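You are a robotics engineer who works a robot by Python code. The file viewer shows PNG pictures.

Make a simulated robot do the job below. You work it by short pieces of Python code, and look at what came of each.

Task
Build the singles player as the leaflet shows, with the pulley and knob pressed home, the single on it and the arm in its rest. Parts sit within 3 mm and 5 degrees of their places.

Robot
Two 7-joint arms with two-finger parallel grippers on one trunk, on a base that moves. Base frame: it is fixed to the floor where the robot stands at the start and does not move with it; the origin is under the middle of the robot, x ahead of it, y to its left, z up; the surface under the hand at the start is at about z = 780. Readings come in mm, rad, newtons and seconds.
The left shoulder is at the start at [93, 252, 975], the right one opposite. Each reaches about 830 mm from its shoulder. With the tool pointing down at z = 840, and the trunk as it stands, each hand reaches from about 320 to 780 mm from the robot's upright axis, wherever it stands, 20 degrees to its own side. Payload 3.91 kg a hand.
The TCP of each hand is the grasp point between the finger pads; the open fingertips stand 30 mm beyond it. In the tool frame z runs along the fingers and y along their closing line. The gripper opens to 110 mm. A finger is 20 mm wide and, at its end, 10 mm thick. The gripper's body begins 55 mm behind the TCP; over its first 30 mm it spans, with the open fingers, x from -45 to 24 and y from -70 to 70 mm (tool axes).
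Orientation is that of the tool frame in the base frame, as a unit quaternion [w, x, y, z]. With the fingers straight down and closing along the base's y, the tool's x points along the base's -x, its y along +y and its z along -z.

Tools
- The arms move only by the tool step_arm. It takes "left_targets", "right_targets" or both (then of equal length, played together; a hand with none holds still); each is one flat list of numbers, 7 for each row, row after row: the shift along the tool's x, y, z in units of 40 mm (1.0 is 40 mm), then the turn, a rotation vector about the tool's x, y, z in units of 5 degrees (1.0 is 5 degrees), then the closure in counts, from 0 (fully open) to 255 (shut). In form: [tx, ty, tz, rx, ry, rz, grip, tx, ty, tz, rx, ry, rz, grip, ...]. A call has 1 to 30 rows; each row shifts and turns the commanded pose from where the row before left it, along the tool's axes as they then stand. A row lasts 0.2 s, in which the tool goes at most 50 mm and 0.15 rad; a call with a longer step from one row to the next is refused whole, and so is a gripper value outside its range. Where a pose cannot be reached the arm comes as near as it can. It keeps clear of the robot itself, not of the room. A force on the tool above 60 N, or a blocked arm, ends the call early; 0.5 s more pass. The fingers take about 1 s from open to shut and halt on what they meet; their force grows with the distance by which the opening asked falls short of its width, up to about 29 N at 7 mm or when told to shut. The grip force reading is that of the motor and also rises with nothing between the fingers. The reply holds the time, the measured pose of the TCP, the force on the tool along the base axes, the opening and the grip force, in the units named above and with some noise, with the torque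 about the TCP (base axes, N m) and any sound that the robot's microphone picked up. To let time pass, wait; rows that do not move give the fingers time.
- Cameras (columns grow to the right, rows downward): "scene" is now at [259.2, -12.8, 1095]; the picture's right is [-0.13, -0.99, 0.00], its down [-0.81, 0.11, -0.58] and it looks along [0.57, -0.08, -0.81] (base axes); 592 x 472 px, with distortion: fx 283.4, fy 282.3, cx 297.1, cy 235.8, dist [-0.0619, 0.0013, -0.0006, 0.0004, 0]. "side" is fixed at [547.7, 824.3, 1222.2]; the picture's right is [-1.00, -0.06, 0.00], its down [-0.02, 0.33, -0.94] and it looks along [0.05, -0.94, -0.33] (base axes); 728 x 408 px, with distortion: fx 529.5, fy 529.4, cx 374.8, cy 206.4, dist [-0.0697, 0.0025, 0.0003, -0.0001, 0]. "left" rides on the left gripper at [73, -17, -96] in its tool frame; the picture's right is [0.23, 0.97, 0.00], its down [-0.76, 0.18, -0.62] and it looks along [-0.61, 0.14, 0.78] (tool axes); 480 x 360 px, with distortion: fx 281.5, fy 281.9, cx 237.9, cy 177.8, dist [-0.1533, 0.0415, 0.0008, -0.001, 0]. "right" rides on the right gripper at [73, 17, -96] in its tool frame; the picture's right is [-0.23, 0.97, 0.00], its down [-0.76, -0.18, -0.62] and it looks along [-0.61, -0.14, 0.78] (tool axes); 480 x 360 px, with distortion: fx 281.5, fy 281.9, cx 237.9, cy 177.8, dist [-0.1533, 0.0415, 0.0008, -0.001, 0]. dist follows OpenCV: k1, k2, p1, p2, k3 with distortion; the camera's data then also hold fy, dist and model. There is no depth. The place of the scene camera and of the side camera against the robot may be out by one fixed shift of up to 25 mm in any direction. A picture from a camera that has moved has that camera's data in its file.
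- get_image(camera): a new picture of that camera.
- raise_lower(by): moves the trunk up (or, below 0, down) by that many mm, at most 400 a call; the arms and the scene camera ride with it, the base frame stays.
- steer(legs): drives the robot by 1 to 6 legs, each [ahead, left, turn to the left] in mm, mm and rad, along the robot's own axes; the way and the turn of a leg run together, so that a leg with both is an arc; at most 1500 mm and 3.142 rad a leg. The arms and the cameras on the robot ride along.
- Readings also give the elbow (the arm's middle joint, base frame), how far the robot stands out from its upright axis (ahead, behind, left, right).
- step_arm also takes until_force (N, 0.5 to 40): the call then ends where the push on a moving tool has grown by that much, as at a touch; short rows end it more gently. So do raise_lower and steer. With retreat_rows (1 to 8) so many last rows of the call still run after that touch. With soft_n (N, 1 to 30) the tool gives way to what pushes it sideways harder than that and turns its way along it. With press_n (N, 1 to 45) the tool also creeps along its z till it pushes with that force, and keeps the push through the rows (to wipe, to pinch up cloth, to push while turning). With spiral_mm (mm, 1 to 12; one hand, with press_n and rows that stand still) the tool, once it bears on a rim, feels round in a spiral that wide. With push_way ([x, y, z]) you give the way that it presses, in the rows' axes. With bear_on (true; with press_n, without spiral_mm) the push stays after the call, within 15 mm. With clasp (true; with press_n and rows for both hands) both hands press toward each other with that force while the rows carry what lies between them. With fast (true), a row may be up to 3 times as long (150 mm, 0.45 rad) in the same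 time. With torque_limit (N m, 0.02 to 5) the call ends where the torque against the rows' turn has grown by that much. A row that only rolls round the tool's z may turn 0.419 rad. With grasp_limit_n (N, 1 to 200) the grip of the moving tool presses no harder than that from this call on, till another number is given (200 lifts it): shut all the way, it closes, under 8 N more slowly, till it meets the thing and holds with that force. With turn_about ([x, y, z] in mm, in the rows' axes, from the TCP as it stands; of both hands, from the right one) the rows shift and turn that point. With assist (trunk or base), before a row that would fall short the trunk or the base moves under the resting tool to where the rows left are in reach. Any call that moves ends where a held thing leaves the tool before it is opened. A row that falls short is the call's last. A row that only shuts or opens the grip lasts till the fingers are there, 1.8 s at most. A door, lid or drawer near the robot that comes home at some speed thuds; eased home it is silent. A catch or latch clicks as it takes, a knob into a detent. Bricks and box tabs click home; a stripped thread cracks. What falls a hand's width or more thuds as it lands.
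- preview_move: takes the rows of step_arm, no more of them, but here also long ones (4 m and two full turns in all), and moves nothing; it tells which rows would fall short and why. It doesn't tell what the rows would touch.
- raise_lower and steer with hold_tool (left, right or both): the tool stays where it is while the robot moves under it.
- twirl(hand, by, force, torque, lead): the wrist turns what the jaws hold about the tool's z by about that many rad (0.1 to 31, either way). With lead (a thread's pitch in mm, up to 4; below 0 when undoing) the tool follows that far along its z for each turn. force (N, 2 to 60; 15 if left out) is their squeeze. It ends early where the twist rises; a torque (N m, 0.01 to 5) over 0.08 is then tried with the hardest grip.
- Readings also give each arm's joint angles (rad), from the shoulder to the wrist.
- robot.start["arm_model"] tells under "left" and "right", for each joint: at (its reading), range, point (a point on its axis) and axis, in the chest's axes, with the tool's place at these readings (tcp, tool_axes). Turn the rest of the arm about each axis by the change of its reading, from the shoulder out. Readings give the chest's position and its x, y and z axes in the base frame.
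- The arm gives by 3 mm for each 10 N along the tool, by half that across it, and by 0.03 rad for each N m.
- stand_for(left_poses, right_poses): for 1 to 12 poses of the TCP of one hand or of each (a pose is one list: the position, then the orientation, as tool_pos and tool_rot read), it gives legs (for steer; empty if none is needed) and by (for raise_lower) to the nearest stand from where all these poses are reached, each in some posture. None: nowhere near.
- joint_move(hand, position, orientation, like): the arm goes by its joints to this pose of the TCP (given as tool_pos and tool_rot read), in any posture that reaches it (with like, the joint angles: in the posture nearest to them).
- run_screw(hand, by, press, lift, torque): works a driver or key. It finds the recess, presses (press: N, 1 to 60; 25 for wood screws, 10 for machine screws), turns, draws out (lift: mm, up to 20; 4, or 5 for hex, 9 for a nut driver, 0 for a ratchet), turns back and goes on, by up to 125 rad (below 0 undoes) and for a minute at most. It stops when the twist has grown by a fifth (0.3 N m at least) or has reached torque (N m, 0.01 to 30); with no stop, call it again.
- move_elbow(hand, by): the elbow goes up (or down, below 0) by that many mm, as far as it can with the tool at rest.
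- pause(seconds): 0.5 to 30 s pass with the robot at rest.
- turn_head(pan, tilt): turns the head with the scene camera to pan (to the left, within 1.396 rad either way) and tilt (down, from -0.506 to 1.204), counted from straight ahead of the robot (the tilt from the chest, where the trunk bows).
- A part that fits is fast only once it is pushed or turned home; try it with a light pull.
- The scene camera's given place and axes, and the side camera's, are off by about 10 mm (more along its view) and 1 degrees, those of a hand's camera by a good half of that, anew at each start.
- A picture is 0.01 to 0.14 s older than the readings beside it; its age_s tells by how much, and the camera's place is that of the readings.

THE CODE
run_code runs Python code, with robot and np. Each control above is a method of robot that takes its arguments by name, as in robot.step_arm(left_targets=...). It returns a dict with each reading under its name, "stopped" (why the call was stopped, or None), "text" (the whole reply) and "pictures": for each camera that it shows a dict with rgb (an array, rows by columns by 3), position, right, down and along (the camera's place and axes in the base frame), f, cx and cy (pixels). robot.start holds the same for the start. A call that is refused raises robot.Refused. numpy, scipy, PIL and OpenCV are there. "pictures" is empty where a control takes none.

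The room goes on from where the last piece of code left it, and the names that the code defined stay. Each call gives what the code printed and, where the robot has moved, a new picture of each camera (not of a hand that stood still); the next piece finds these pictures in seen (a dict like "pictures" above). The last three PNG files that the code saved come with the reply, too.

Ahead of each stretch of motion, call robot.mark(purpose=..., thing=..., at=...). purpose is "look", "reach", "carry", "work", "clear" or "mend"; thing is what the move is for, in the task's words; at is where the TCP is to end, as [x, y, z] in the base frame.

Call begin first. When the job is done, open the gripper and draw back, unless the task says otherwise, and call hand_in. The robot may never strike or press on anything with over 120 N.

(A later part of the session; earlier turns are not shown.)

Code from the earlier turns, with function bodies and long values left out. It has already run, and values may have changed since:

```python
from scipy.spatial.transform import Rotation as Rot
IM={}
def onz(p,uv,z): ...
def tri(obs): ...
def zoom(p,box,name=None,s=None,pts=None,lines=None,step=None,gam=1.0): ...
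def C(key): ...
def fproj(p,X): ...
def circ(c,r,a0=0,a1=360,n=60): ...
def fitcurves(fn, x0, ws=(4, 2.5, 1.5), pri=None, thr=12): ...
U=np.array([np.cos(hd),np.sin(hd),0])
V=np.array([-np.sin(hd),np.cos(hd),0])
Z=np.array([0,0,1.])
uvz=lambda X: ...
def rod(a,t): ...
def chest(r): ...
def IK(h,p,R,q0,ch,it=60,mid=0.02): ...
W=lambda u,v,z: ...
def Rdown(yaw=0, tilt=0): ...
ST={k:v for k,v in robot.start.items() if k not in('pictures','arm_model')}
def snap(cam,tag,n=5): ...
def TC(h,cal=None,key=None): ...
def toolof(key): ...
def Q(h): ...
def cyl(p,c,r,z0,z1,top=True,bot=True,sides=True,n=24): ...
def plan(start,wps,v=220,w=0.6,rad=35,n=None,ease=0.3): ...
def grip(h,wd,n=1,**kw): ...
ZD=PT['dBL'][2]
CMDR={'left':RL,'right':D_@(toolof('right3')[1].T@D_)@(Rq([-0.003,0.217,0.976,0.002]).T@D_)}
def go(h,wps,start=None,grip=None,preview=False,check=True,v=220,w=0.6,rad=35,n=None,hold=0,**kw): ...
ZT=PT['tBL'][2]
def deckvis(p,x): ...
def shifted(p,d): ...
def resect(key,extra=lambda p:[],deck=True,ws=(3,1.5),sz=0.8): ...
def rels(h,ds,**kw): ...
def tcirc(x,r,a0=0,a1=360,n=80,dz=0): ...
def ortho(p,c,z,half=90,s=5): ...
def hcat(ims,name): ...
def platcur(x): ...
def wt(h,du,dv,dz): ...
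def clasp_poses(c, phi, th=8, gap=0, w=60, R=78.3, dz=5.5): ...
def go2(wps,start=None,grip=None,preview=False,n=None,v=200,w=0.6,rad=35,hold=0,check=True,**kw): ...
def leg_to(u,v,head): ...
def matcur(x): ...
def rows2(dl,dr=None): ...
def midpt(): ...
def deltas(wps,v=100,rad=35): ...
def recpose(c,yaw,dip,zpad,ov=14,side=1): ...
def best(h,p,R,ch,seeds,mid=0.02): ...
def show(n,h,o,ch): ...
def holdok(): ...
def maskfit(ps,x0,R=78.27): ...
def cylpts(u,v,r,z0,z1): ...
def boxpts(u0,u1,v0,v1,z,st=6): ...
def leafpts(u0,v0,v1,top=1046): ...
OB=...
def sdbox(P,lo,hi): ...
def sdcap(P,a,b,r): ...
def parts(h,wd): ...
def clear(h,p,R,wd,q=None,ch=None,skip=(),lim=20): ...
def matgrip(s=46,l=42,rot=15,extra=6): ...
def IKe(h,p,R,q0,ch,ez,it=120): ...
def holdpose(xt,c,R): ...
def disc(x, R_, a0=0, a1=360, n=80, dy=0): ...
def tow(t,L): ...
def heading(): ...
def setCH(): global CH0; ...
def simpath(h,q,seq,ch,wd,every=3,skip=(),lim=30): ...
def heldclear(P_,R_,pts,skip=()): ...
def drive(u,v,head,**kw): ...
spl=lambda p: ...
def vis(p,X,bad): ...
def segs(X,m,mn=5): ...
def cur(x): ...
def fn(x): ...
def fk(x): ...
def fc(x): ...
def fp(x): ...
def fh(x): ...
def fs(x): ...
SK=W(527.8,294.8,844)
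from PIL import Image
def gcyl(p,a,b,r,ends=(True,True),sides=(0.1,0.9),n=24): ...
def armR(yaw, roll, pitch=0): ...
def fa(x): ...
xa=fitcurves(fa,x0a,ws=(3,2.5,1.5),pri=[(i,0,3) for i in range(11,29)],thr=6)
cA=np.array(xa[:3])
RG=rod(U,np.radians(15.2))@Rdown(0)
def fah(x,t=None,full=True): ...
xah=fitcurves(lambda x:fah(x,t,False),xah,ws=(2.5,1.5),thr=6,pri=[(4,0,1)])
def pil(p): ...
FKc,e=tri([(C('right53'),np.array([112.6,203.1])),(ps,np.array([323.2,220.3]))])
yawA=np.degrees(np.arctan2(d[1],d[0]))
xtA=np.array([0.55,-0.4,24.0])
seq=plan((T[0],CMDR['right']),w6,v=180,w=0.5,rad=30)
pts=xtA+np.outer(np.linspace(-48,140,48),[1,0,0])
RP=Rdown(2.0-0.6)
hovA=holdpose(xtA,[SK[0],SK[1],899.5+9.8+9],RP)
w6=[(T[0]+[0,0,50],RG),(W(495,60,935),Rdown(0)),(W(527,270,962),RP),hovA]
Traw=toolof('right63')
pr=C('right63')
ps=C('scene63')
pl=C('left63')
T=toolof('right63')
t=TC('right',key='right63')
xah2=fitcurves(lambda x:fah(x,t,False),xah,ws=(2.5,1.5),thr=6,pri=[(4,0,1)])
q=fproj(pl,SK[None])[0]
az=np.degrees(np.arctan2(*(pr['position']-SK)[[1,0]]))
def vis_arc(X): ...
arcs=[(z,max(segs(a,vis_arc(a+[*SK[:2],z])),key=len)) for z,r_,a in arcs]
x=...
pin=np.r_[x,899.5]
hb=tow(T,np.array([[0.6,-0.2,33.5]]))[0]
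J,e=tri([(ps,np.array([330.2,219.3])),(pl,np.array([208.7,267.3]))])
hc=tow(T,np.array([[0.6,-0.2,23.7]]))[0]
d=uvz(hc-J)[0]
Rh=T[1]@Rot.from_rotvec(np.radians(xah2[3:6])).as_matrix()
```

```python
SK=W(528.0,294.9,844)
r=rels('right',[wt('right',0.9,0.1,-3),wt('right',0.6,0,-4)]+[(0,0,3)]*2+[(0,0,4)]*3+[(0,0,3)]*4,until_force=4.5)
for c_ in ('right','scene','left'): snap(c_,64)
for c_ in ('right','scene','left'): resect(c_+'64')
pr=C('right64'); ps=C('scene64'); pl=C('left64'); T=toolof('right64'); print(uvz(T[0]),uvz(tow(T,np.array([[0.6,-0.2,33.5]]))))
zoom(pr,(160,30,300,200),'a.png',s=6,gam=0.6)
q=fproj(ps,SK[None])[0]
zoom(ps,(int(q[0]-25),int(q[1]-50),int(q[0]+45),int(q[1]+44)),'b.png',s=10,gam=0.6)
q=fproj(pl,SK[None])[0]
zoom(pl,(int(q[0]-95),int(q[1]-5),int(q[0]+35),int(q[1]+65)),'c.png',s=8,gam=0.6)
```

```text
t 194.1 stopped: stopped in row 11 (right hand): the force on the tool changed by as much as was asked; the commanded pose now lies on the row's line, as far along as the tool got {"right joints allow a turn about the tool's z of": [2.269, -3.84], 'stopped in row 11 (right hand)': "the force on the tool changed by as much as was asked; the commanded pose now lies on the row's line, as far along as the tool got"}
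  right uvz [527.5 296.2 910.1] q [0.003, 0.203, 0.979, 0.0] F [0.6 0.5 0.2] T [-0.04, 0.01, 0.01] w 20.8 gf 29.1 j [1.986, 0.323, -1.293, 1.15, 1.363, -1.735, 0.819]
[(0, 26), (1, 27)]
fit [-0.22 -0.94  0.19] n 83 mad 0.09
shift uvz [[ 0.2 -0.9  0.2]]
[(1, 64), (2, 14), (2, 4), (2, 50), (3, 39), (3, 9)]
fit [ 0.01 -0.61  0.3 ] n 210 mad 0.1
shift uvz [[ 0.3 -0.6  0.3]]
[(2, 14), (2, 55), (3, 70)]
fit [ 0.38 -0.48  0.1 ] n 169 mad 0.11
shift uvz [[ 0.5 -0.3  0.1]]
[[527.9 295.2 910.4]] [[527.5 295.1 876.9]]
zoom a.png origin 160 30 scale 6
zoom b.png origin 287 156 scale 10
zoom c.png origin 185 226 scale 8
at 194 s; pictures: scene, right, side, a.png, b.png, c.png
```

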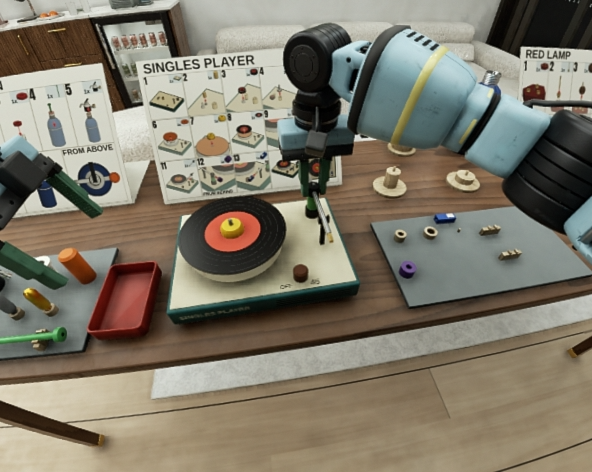

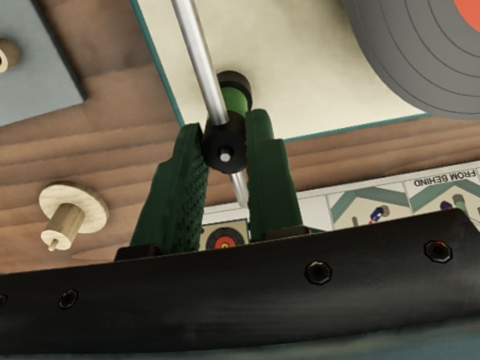

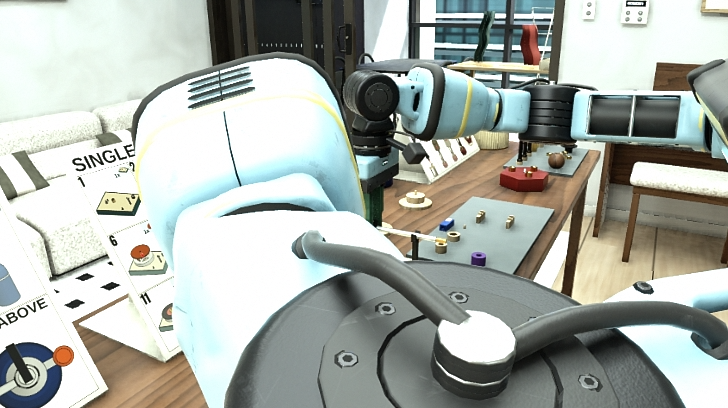

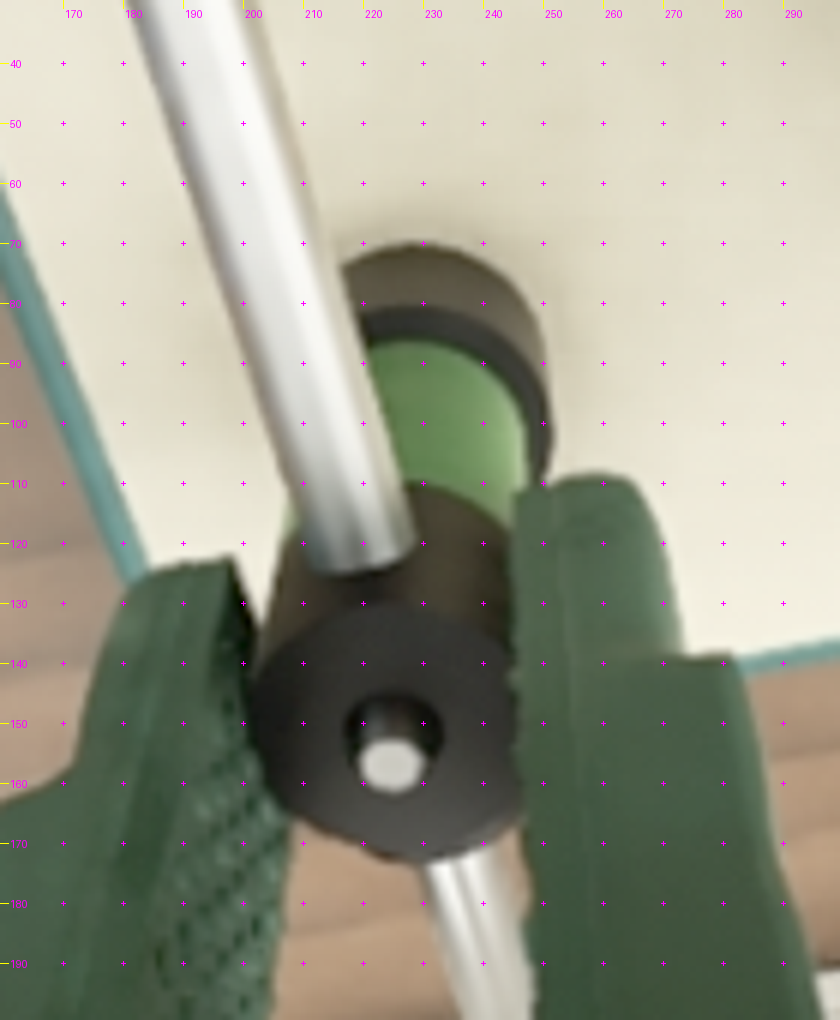

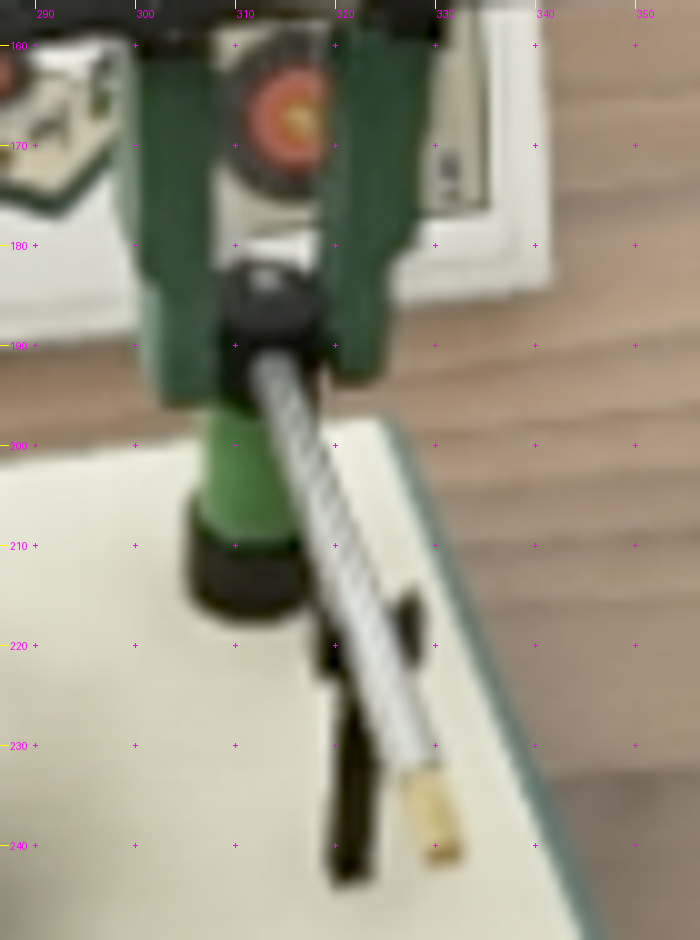

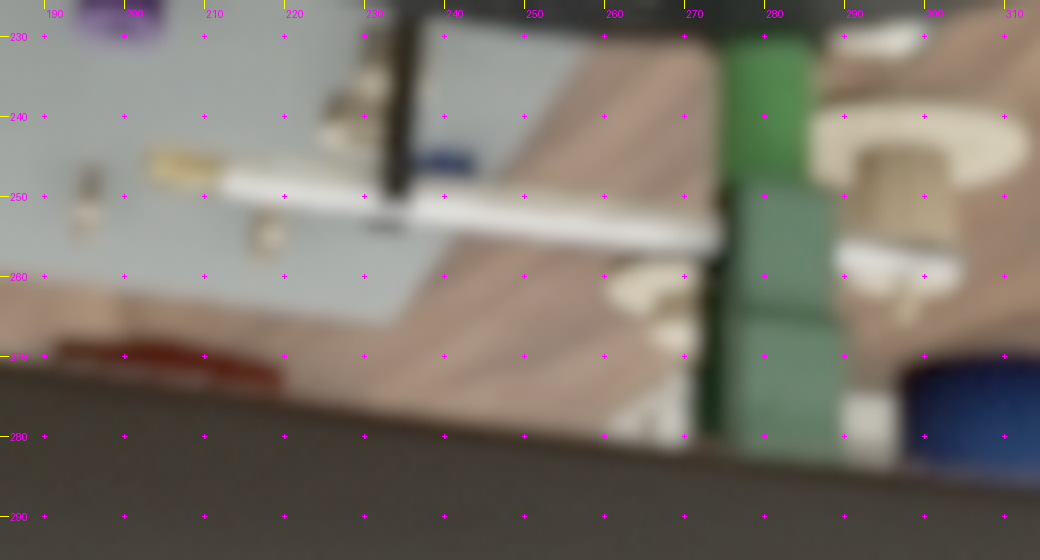

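```python
print(parts('right',26))
WT=W(389,149,807)
def gallery(X,name,mm=25,cams=('right','left'),mind=0,gam=0.6):
    good=[]
    for k in IM:
        if not k.startswith(cams): continue
        try:
            p=C(k); d=X-p['position']
            q=fproj(p,X[None])[0]
            if 5<q[0]<475 and 5<q[1]<250 and d@p['along']/np.linalg.norm(d)>0.6 and np.linalg.norm(d)<400: good.append((k,q.round(),round(np.linalg.norm(d))))
        except Exception as e: pass
    print(good); ims=[]
    for k,q,d in good:
        p=C(k); h_=int(280*mm/d); ims.append(Image.fromarray(np.clip(255*(p['rgb']/255.)**gam,0,255).astype('uint8')).crop((int(q[0]-h_),int(q[1]-h_),int(q[0]+h_),int(q[1]+h_))).resize((300,300),Image.BICUBIC))
    o=Image.new('RGB',(1500,300*((len(ims)+4)//5)))
    for i,im in enumerate(ims): o.paste(im,(300*(i%5),300*(i//5)))
    o.save(name)
gallery(WT,'a.png')
p_=C('right63'); im=Image.fromarray(p_['rgb'].astype('uint8')).crop((320,150,480,240)).rotate(180).resize((1280,720),Image.BICUBIC); im.save('b.png')
psd=snap('side',64); q=fproj(psd,WT[None])[0]
zoom(psd,(int(q[0]-16),int(q[1]-12),int(q[0]+16),int(q[1]+20)),'c.png',s=20,gam=0.7,lines=[fproj(psd,l) for _,l in cyl(psd,WT,13,ZT,807)])
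```

```text
{'tip+': ((-10.5, 13.0, 0), (10.5, 25.0, 30)), 'tip-': ((-10.5, -25.0, 0), (10.5, -13.0, 30)), 'fin+': ((-13, 13.0, -55), (13, 33.0, 2)), 'fin-': ((-13, -33.0, -55), (13, -13.0, 2)), 'body': ((-25, -57, -105), (25, 57, -55)), 'bulge': ((-46, -30, -105), (-24, 30, -60)), 'neck': ((-36, -36, -155), (36, 36, -105)), 'cam': ((58, -2, -132), (104, 42, -82))}
[('right2', array([234.,   6.]), 392), ('left33', array([60., 81.]), 351), ('left36', array([60., 81.]), 351)]
zoom c.png origin 462 242 scale 20
at 194 s; pictures: a.png, b.png, c.png
```

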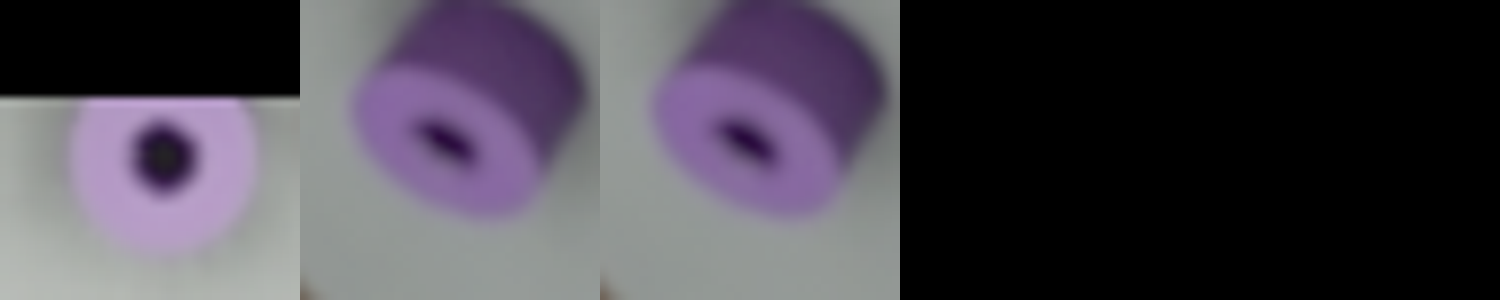

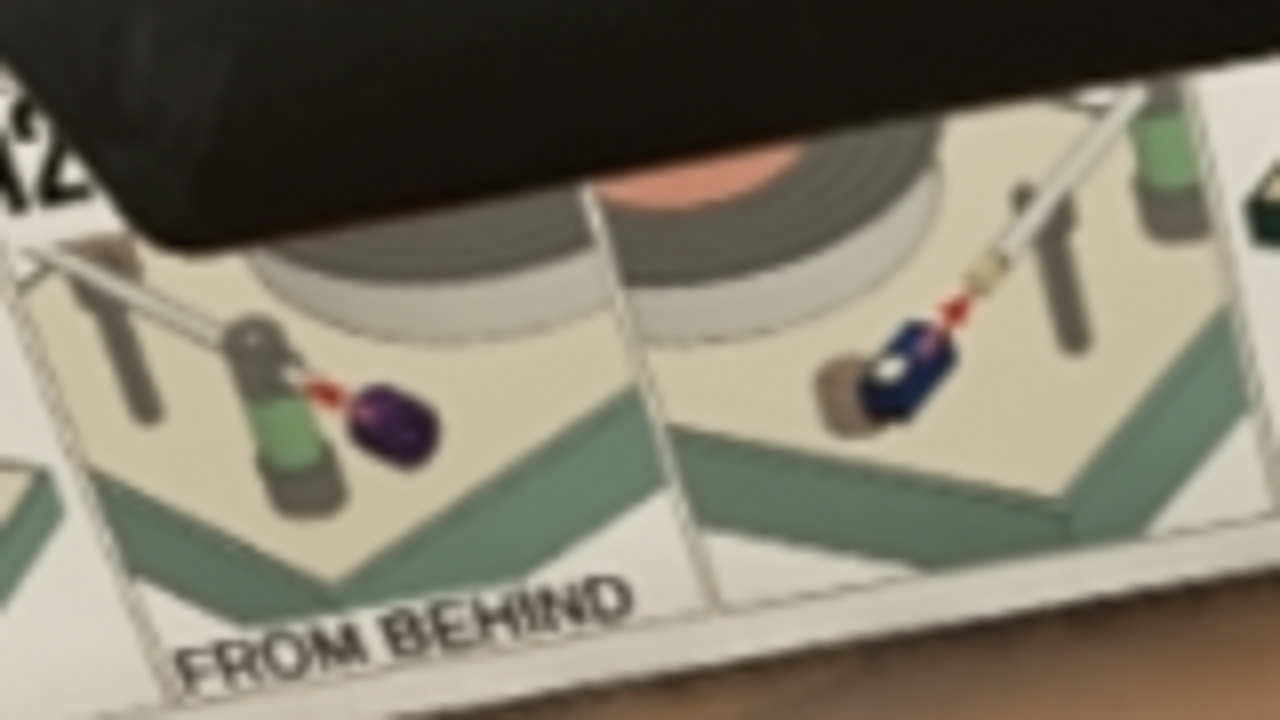

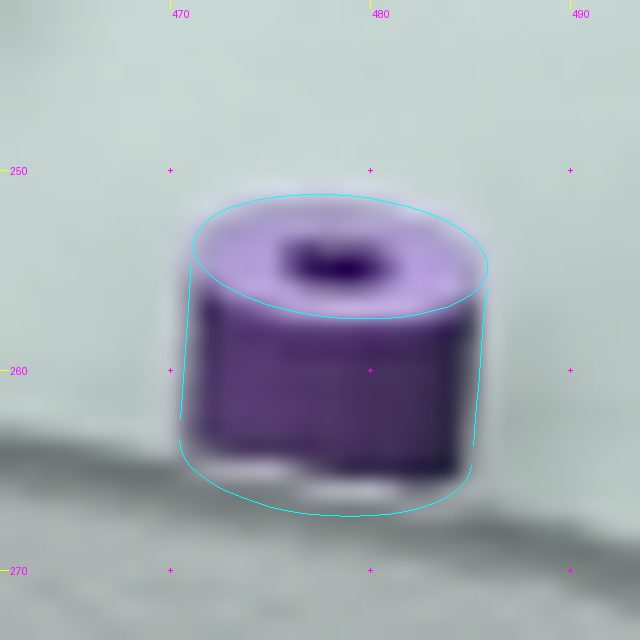

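```python
def boxpts(u0,u1,v0,v1,z0,z1,s=5):
    g=np.array(np.meshgrid(np.linspace(u0,u1,max(2,int((u1-u0)/s)+1)),np.linspace(v0,v1,max(2,int((v1-v0)/s)+1)),np.linspace(z0,z1,max(2,int((z1-z0)/s)+1)))).reshape(3,-1).T
    return np.array([W(*a) for a in g])
AX=rod(Z,np.radians(1.6))@U; HC=np.r_[SK[:2],886.5]
OB['tonearm']=np.vstack([circ([*SK[:2],z],11,n=24) for z in (877,882,887,892,896.5)]+[HC+np.outer(np.arange(-132,45,3.),AX)+o for o in (4*Z,-4*Z,4*V,-4*V)])
OB['cradles']=np.vstack([boxpts(386,394,-82,-38,788,810),boxpts(448,456,-82,-38,788,810)])
OB['holder2']=boxpts(457,481,54,78,788,800)
ch=chest(ST)
def wgrasp(yaw,tilt=45,e=3,zc=ZT+3,c=None):
    c=WT if c is None else c
    R=Rdown(yaw,tilt); pt=np.array([10-e,-0.3,30.]); z=zc+e*np.sin(np.radians(tilt))
    return np.r_[c[:2],z]-R@pt,R
for yaw in (0,30,60,90,120,150):
    g=wgrasp(yaw); pre=(g[0]+[0,0,35]-10*g[1][:,2],g[1])
    w7=[(np.r_[SK[:2],955],CMDR['right']),(W(450,150,950),Rdown(yaw*.6,20)),pre,g]
    seq=plan((T[0],CMDR['right']),w7,v=200,w=0.65,rad=30); q=Q('right')
    for p,R in seq: o=IK('right',p,R,q,ch,it=15,mid=0); q=o[0]
    show('yaw %d'%yaw,'right',o,ch); print('    ',clear('right',*g,40,q,ch,skip=('wt',),lim=30))
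pl_=(W(550,295,905),Rdown(181.6,-45))
for yaw in (60,90):
    g=wgrasp(yaw); pre=(g[0]+[0,0,35]-10*g[1][:,2],g[1])
    w7=[(np.r_[SK[:2],955],CMDR['right']),(W(450,150,950),Rdown(yaw*.6,20)),pre,g,(g[0]+[0,0,60],g[1]),(W(540,200,930),Rdown(150,-15)),(W(585,295,915),pl_[1]),pl_]
    seq=plan((T[0],CMDR['right']),w7,v=200,w=0.65,rad=30)
    simpath('right',Q('right'),seq,ch,30,every=3,skip=('wt',),lim=25)
```

```text
yaw 0 [ 1.51  1.15 -1.43  2.38  0.33 -1.31  1.45] 0.0 0.13 elbow [ 130. -136.  997.] wrist [238. 149. 953.]
     [(3.2, 'tray', 'tip-'), (10.8, 'table', 'tip+'), (10.8, 'table', 'tip-'), (28.8, 'table', 'fin+'), (28.8, 'table', 'fin-')]
   yaw 30 [ 1.4   1.34 -1.28  2.29  0.66 -0.72  0.78] 0.0 0.22 elbow [  78. -166. 1025.] wrist [258.  74. 953.]
     [(2.9, 'tray', 'tip-'), (10.8, 'table', 'tip+'), (10.8, 'table', 'tip-'), (28.8, 'table', 'fin+'), (28.8, 'table', 'fin-')]
   yaw 60 [ 1.37  1.34 -1.17  2.05  1.63 -0.63 -0.49] 0.0 0.46 elbow [  77. -166. 1026.] wrist [313.  19. 953.]
     [(2.9, 'tray', 'tip+'), (10.8, 'table', 'tip+'), (10.8, 'table', 'tip-'), (23.8, 'table', 'cam'), (28.8, 'table', 'fin+'), (28.8, 'table', 'fin-')]
   yaw 90 [ 1.37  1.17 -1.04  1.75  2.01 -1.1  -1.22] 0.0 0.77 elbow [ 117. -142.  994.] wrist [389.  -2. 953.]
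     [(2.7, 'tray', 'tip-'), (10.8, 'table', 'tip+'), (10.8, 'table', 'tip-'), (23.0, 'cradles', 'cam'), (23.8, 'table', 'cam'), (28.8, 'table', 'fin+'), (28.8, 'table', 'fin-'), (29.8, 'holder', 'fin-')]
   yaw 120 [ 1.5   0.93 -1.04  1.44  2.01 -1.59 -1.63] 0.0 0.42 elbow [178. -95. 973.] wrist [464.  18. 953.]
     [(2.8, 'tray', 'tip-'), (10.8, 'table', 'tip+'), (10.8, 'table', 'tip-'), (22.4, 'holder', 'fin-'), (23.1, 'cart', 'cam'), (23.8, 'table', 'cam'), (26.2, 'cradles', 'cam'), (26.5, 'holder2', 'cam'), (28.8, 'table', 'fin+'), (28.8, 'table', 'fin-')]
   yaw 150 [ 1.63  0.72 -1.14  1.19  1.89 -1.95 -2.03] 0.0 0.06 elbow [232. -37. 974.] wrist [519.  74. 953.]
     [(2.7, 'tray', 'tip+'), (6.2, 'cart', 'cam'), (10.8, 'table', 'tip+'), (10.8, 'table', 'tip-'), (16.9, 'holder2', 'cam'), (23.8, 'table', 'cam'), (28.8, 'table', 'fin+'), (28.8, 'table', 'fin-')]
   0 [ 2.    0.32 -1.29  1.14  1.37 -1.75  0.82] 0.0 0.26 elbow [ 304.   88. 1058.] wrist [ 528.  295. 1107.]
        [(3.8, 'tonearm', 'tip-'), (11.0, 'pillar', 'tip-')]
   3 [ 2.01  0.53 -1.24  1.44  1.39 -1.74  0.72] 0.0 0.27 elbow [ 285.   20. 1065.] wrist [ 485.  242. 1142.]
        []
   6 [ 1.91  0.89 -1.16  1.82  1.4  -1.56  0.39] 0.0 0.45 elbow [ 217.  -82. 1051.] wrist [ 415.  141. 1132.]
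        []
   9 [ 1.67  1.21 -1.1   2.05  1.46 -1.14  0.04] 0.0 0.46 elbow [ 128. -147. 1037.] wrist [ 351.   64. 1070.]
        []
   12 [ 1.39  1.36 -1.16  2.07  1.65 -0.65 -0.49] 0.0 0.44 elbow [  74. -168. 1031.] wrist [312.  17. 967.]
        [(16.1, 'tray', 'tip-'), (24.2, 'table', 'tip+'), (24.2, 'table', 'tip-')]
   15 [ 1.57  1.23 -1.09  2.    1.66 -1.01 -0.62] 0.0 0.52 elbow [ 116. -151. 1029.] wrist [ 357.   42. 1038.]
        []
   18 [ 1.72  1.04 -1.12  1.84  1.59 -1.3  -0.87] 0.0 0.67 elbow [ 173. -116. 1025.] wrist [ 407.   81. 1068.]
        []
   21 [ 1.85  0.86 -1.19  1.68  1.49 -1.5  -1.15] 0.0 0.51 elbow [ 221.  -75. 1036.] wrist [ 448.  127. 1091.]
        []
   24 [ 1.96  0.71 -1.28  1.54  1.37 -1.62 -1.45] 0.0 0.39 elbow [ 256.  -33. 1054.] wrist [ 477.  176. 1106.]
        []
   27 [ 2.03  0.58 -1.38  1.45  1.22 -1.63 -1.73] 0.0 0.38 elbow [ 278.    4. 1069.] wrist [ 490.  225. 1110.]
        []
   30 [ 2.03  0.54 -1.45  1.52  1.01 -1.46 -1.85] 0.0 0.55 elbow [ 284.   19. 1066.] wrist [ 468.  266. 1086.]
        [(19.6, 'tonearm', 'tip-')]
   33 [ 2.    0.52 -1.53  1.61  0.75 -1.25 -1.9 ] 0.0 0.75 elbow [ 286.   24. 1053.] wrist [ 441.  290. 1048.]
        [(13.5, 'tonearm', 'tip-')]
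   35 [ 1.98  0.55 -1.54  1.72  0.71 -1.29 -1.83] 0.0 0.72 elbow [ 281.   14. 1049.] wrist [ 416.  291. 1039.]
        [(6.8, 'tonearm', 'fin-'), (13.1, 'pillar', 'fin-')]
   0 [ 2.    0.32 -1.29  1.14  1.37 -1.75  0.82] 0.0 0.26 elbow [ 304.   88. 1058.] wrist [ 528.  295. 1107.]
        [(3.8, 'tonearm', 'tip-'), (11.1, 'pillar', 'tip-')]
   3 [ 2.02  0.48 -1.24  1.37  1.4  -1.75  0.67] 0.0 0.25 elbow [ 291.   36. 1068.] wrist [ 497.  253. 1143.]
        []
   6 [ 1.94  0.75 -1.18  1.66  1.44 -1.64  0.33] 0.0 0.37 elbow [ 249.  -44. 1054.] wrist [ 449.  175. 1137.]
        []
   9 [ 1.83  0.99 -1.1   1.83  1.54 -1.47 -0.1 ] 0.0 0.54 elbow [ 191. -106. 1043.] wrist [ 411.   96. 1120.]
        []
   12 [ 1.62  1.15 -1.04  1.86  1.76 -1.23 -0.61] 0.0 0.65 elbow [ 140. -138. 1025.] wrist [ 392.   35. 1061.]
        []
   15 [ 1.4   1.19 -1.02  1.76  2.03 -1.13 -1.2 ] 0.0 0.75 elbow [ 115. -145. 1001.] wrist [389.  -5. 972.]
        [(21.9, 'tray', 'tip-')]
   18 [ 1.61  1.06 -1.03  1.73  1.86 -1.37 -1.16] 0.0 0.64 elbow [ 162. -121. 1011.] wrist [ 424.   38. 1045.]
        []
   21 [ 1.78  0.87 -1.12  1.61  1.64 -1.56 -1.32] 0.0 0.44 elbow [ 216.  -78. 1024.] wrist [ 461.  100. 1081.]
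        []
   24 [ 1.92  0.71 -1.22  1.5   1.42 -1.67 -1.53] 0.0 0.34 elbow [ 255.  -33. 1044.] wrist [ 485.  163. 1104.]
        []
   27 [ 2.    0.58 -1.33  1.44  1.21 -1.66 -1.75] 0.0 0.34 elbow [ 278.    5. 1063.] wrist [ 492.  222. 1110.]
        []
   30 [ 2.    0.53 -1.41  1.52  0.99 -1.48 -1.86] 0.0 0.53 elbow [ 284.   19. 1059.] wrist [ 469.  265. 1087.]
        [(20.3, 'tonearm', 'tip-')]
   33 [ 1.97  0.52 -1.49  1.61  0.73 -1.27 -1.92] 0.0 0.74 elbow [ 285.   24. 1046.] wrist [ 442.  290. 1048.]
        [(13.6, 'tonearm', 'tip-')]
   35 [ 1.95  0.55 -1.5   1.72  0.69 -1.3  -1.86] 0.0 0.7 elbow [ 280.   14. 1041.] wrist [ 416.  291. 1039.]
        [(6.8, 'tonearm', 'fin-'), (13.1, 'pillar', 'fin-')]
at 194 s; pictures: none, as the robot has not moved
```

```python
def fw(x,ps_): return sum([cyl(p,x[:2],x[2],ZT,x[3]) for p in ps_],[])
xw=fitcurves(lambda x:fw(x,[ps,psd]),[*WT[:2],13,806.5],ws=(2.5,1.5),thr=6); print(uvz(np.r_[xw[:2],xw[3]]))
WT=np.r_[xw[:2],xw[3]]
p0=T[0]
g=wgrasp(90); pre=(g[0]+[0,0,20],g[1])
w7=[(np.r_[p0[:2],960],CMDR['right']),(W(440,160,935),Rdown(55,20)),(pre[0]+[0,0,25],g[1]),pre]
seq=plan((p0,CMDR['right']),w7,v=200,w=0.65,rad=22,n=70)
print(sorted([c for p,R in seq for c in clear('right',p,R,41,lim=20)])[:3], min([c for p,R in seq for c in clear('right',p,R,41,lim=60) if c[1]=='wt']))
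go('right',w7,start=p0,v=200,w=0.65,rad=22,preview=True)
robot.mark(purpose='clear',thing='tone arm',at=[float(p0[0]),float(p0[1]),950.])
grip('right',41)
robot.mark(purpose='reach',thing='counterweight',at=[float(a) for a in g[0]])
r=go('right',w7,start=p0,v=200,w=0.65,rad=22)
for c_ in ('right','scene','left','side'): snap(c_,65)
pr=C('right65'); T=toolof('right65'); print(uvz(T[0]),uvz(pre[0]))
zoom(pr,(150,40,310,200),'a.png',s=6,gam=0.6,lines=[fproj(pr,l) for _,l in fw(xw,[pr])])
```

```text
fit [416.02 -28.66  12.66 806.56] n 180 mad 0.18
[[389.2 149.8 806.6]]
[(8.3, 'wt', 'tip-'), (8.9, 'wt', 'tip-'), (9.2, 'tonearm', 'tip-')] (8.3, 'wt', 'tip-')
18 rows: every row is in reach
t 194.6 stopped: None {'left_mean force': [0.01, 0.03, -0.13], 'right_mean force': [0.15, -0.14, 0.47], "right joints allow a turn about the tool's z of": [2.269, -3.84]}
  right uvz [527.5 296.3 910.1] q [0.003, 0.203, 0.979, 0.0] F [-0.  -0.1 -0.5] T [0.0, 0.0, 0.02] w 41.2 gf 0.0 j [1.986, 0.323, -1.293, 1.152, 1.363, -1.735, 0.82]
t 198.6 stopped: None {"right joints allow a turn about the tool's z of": [4.189, -1.745]}
  right uvz [389.5 133.1 838. ] q [0.324, -0.496, 0.779, 0.205] F [-0.5 -0.3  0.7] T [-0.02, 0.0, 0.0] w 41.2 gf 0.1 j [1.4, 1.18, -1.018, 1.765, 2.021, -1.127, -1.189]
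[[390.3 132.6 837.6]] [[388.9 133.6 838.9]]
zoom a.png origin 150 40 scale 6
at 199 s; pictures: scene, right, side, a.png
```

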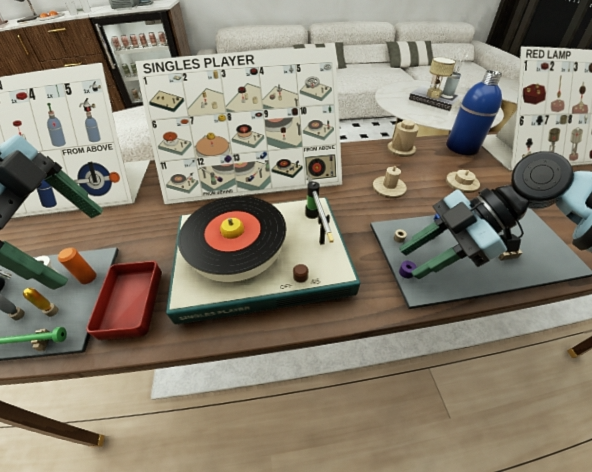

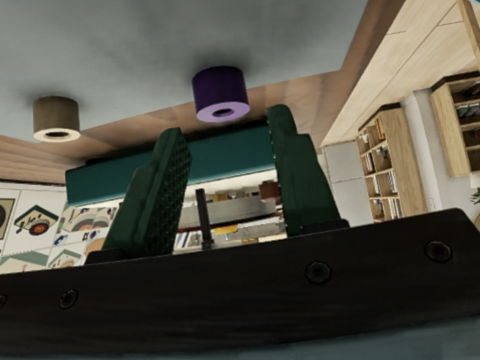

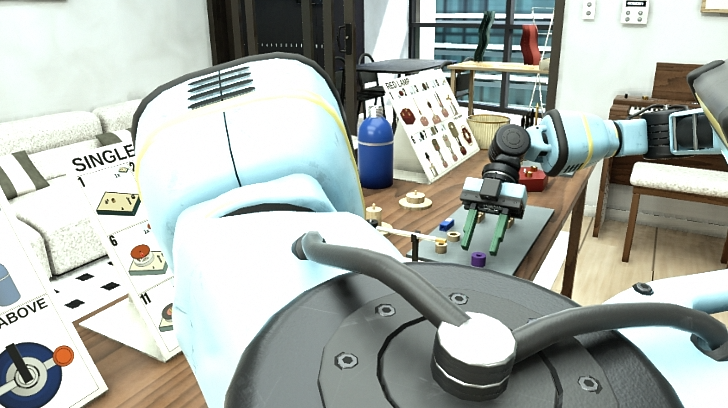

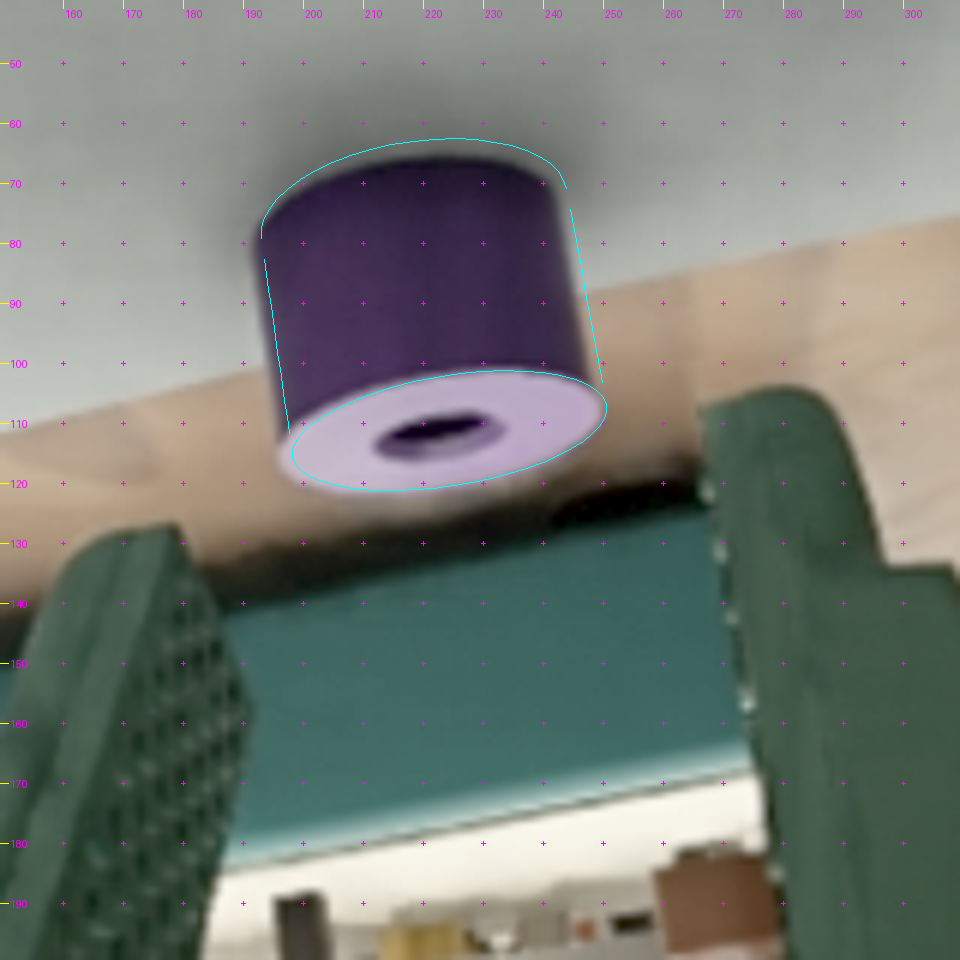

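```python
def fw2(x,p): return cyl(p,x[:2],12.9,x[2],x[3])
xw2=fitcurves(lambda x:fw2(x,pr),[*WT[:2],789,806.8],ws=(4,2.5,1.5),thr=6); print(uvz(np.r_[xw2[:2],xw2[3]]))
cn=tow(T,np.array([[10,20.3,30],[10,-20.9,30],[-10,-20.9,30.]])); print(uvz(cn))
zoom(pr,(150,40,310,200),'a.png',s=6,gam=0.6,lines=[fproj(pr,l) for _,l in fw2(xw2,pr)],pts=list(fproj(pr,cn)))
resect('scene65'); ps=C('scene65'); q=fproj(ps,WT[None])[0]
zoom(ps,(int(q[0]-20),int(q[1]-25),int(q[0]+30),int(q[1]+25)),'b.png',s=16,gam=0.6,lines=[fproj(ps,l) for _,l in fw2(xw2,ps)],pts=list(fproj(ps,cn)))
g=wgrasp(90,zc=xw2[2]+2.3,c=xw2); print(uvz(g[0]-T[0]))
```

```text
fit [417.27 -28.34 788.4  806.24] n 94 mad 0.11
[[390.2 150.7 806.2]]
[[370.1 146.8 809.3]
 [411.3 146.7 809.4]
 [411.3 160.8 823.6]]
zoom a.png origin 150 40 scale 6
[(1, 68), (2, 70), (3, 39), (3, 9)]
fit [-0.02 -0.67  0.32] n 216 mad 0.1
shift uvz [[ 0.3 -0.6  0.3]]
zoom b.png origin 388 240 scale 16
[[ -0.4   1.8 -18.6]]
at 199 s; pictures: a.png, b.png
```

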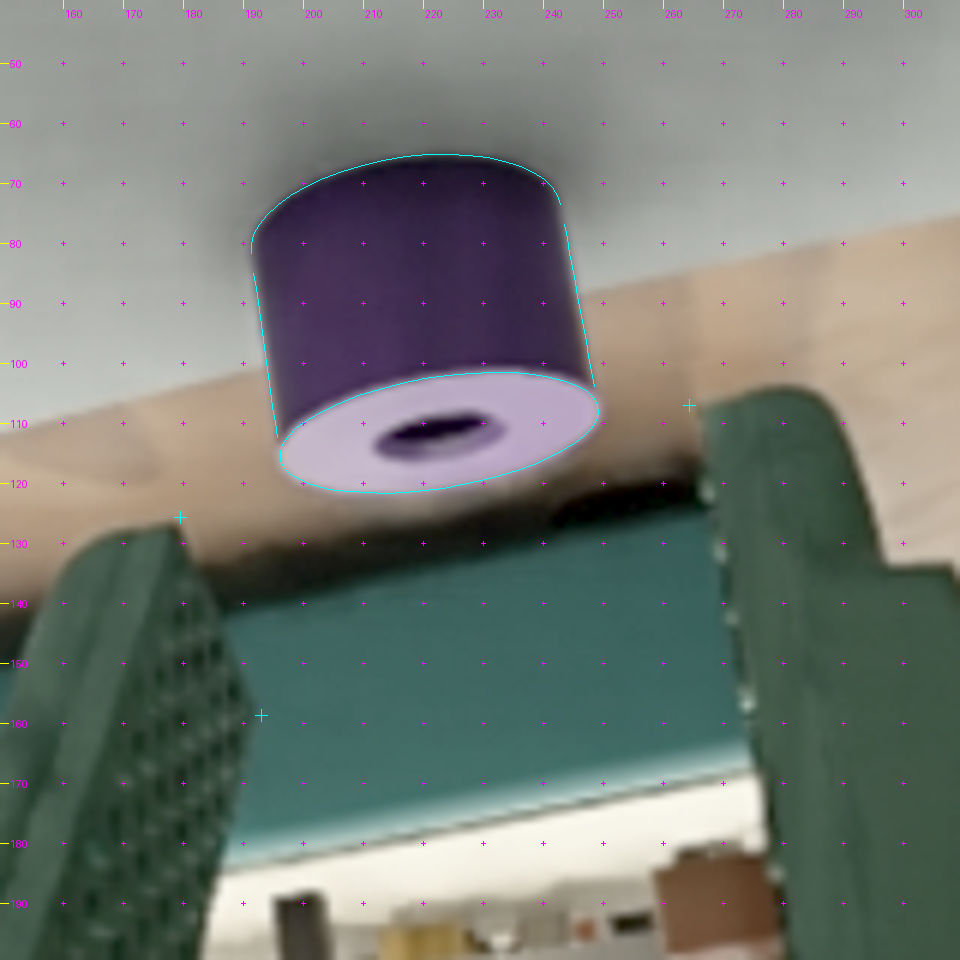

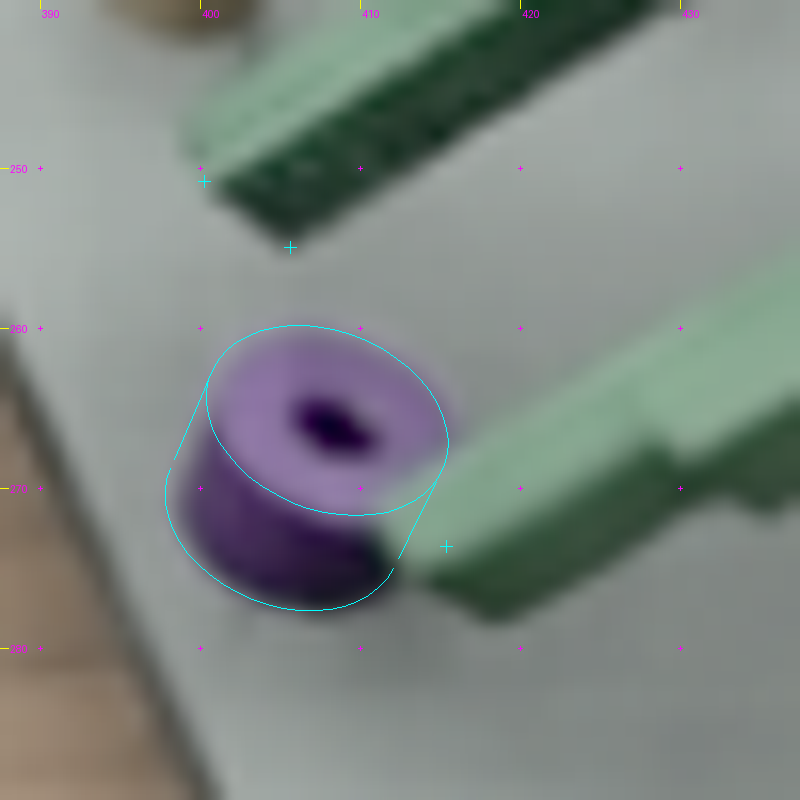

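```python
r=rels('right',[wt('right',-0.1,0.8,-6),wt('right',-0.1,0.7,-8),wt('right',0,0,-4.5)],until_force=4)
snap('right',66); T=toolof('right66'); pr=C('right66')
xw3=fitcurves(lambda x:fw2(x,pr),xw2,ws=(4,2.5,1.5),thr=6); print(uvz(np.r_[xw3[:2],xw3[3]]))
print(uvz(tow(T,np.array([[10,0,30]]))), (np.r_[xw3[:2],xw3[3]]-T[0])@T[1], (np.r_[xw3[:2],xw3[2]]-T[0])@T[1])
ft=(np.r_[xw3[:2],xw3[3]]-T[0])@T[1]
if r['stopped'] is None and np.linalg.norm(ft-[-2.5,-0.3,20.5])<2:
    grip('right',0)
    snap('right',67); t=TC('right',key='right67')
    zoom(t,(170,80,290,180),'a.png',s=8,gam=0.6)
```

```text
t 199.7 stopped: None {"right joints allow a turn about the tool's z of": [4.363, -1.745]}
  right uvz [388.3 134.5 819.4] q [0.323, -0.496, 0.779, 0.205] F [0.1 0.4 0.7] T [-0.02, 0.0, -0.01] w 41.2 gf 0.0 j [1.37, 1.166, -1.026, 1.751, 2.005, -1.103, -1.211]
fit [417.4  -28.06 788.22 806.11] n 93 mad 0.2
[[390.2 151.  806.1]]
[[389.3 148.5 791.1]] [-2.37604502 -0.87675529 21.14969615] [10.27276592 -0.87641027 33.81286689]
t 200.2 stopped: None {'left_mean force': [-0.1, 0.26, 0.13], 'right_mean force': [0.25, 0.28, 0.2], "right joints allow a turn about the tool's z of": [4.363, -1.745]}
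  right uvz [388.3 134.6 819.4] q [0.323, -0.497, 0.779, 0.206] F [-0.6  0.1  0.5] T [0.02, 0.02, 0.07] w 24.5 gf 28.9 j [1.368, 1.166, -1.026, 1.751, 2.005, -1.103, -1.211]
zoom a.png origin 170 80 scale 8
at 200 s; pictures: scene, right, side, a.png
```

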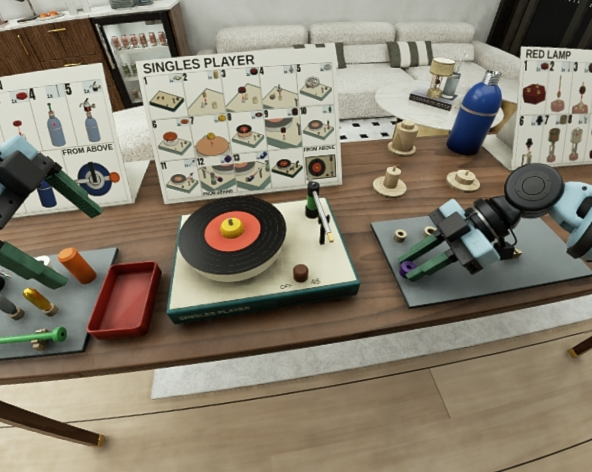

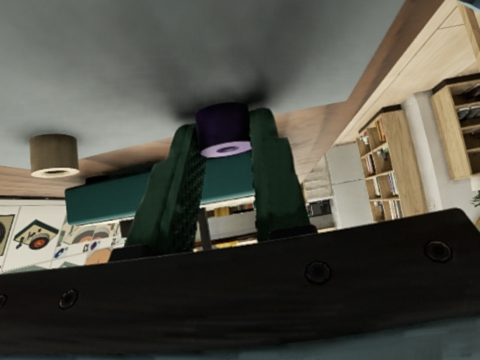

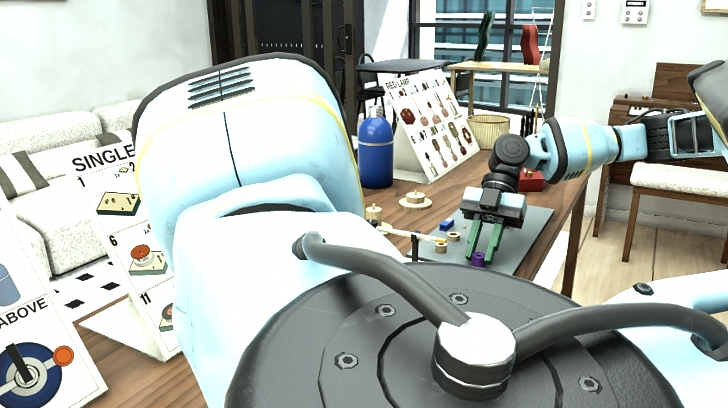

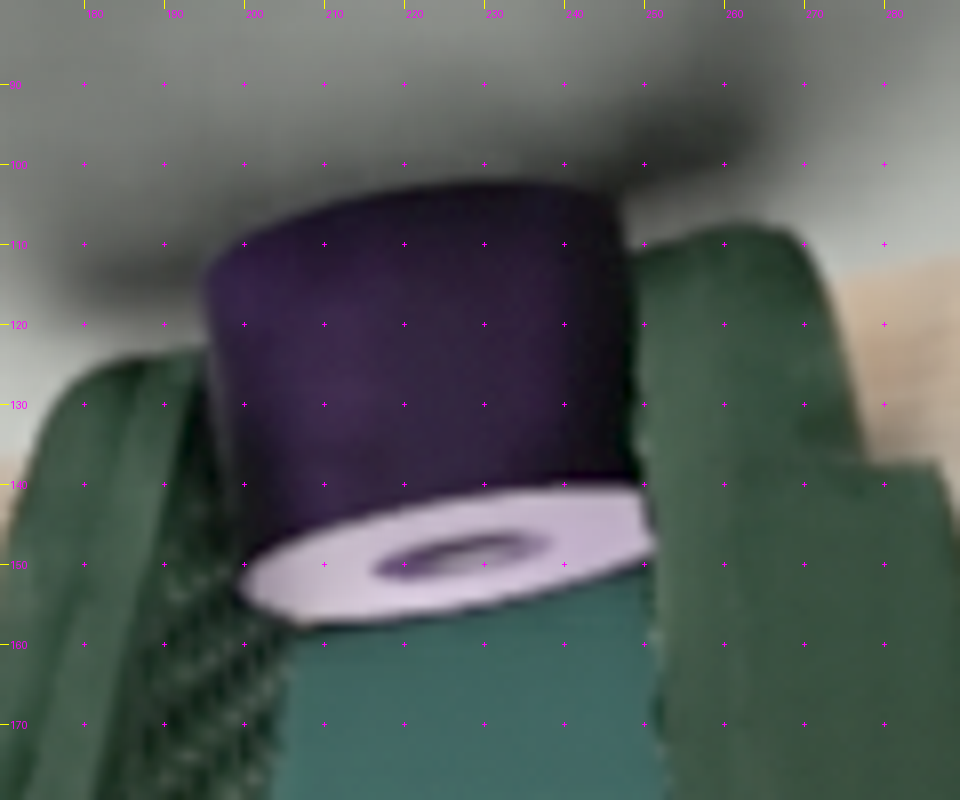

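```python
p60=C('right60')
print('stub end',uvz(onz(p60,np.array([[249.2,168.6]]),808.2+2.7)),'collar',uvz(onz(p60,np.array([[240.5,132.8]]),808.2+8)))
p26=C('right26'); q=fproj(p26,cA[None])[0]
zoom(p26,(int(q[0]-60),int(q[1]-25),int(q[0]+20),int(q[1]+45)),'a.png',s=12,gam=0.6,pts=list(fproj(p26,cA+xa[17:20]+np.outer([0,11,15,20,40,45],U))))
resect('left65'); pl=C('left65'); ps=C('scene65')
X=HC+np.outer([-130,-114,-75,0,15,40,45],AX)
q=fproj(ps,SK[None])[0]
zoom(ps,(int(q[0]-25),int(q[1]-40),int(q[0]+35),int(q[1]+44)),'b.png',s=12,gam=0.6,pts=list(fproj(ps,X)))
q=fproj(pl,SK[None])[0]
zoom(pl,(int(q[0]-85),int(q[1]-5),int(q[0]+35),int(q[1]+45)),'c.png',s=10,gam=0.6,pts=list(fproj(pl,X)))
```

```text
stub end [[516.5 -60.6 810.9]] collar [[486.3 -59.4 816.2]]
zoom a.png origin 224 38 scale 12
[(2, 70), (3, 70)]
fit [ 0.26 -0.52  0.16] n 170 mad 0.13
shift uvz [[ 0.5 -0.4  0.2]]
zoom b.png origin 287 166 scale 12
zoom c.png origin 195 226 scale 10
at 200 s; pictures: a.png, b.png, c.png
```

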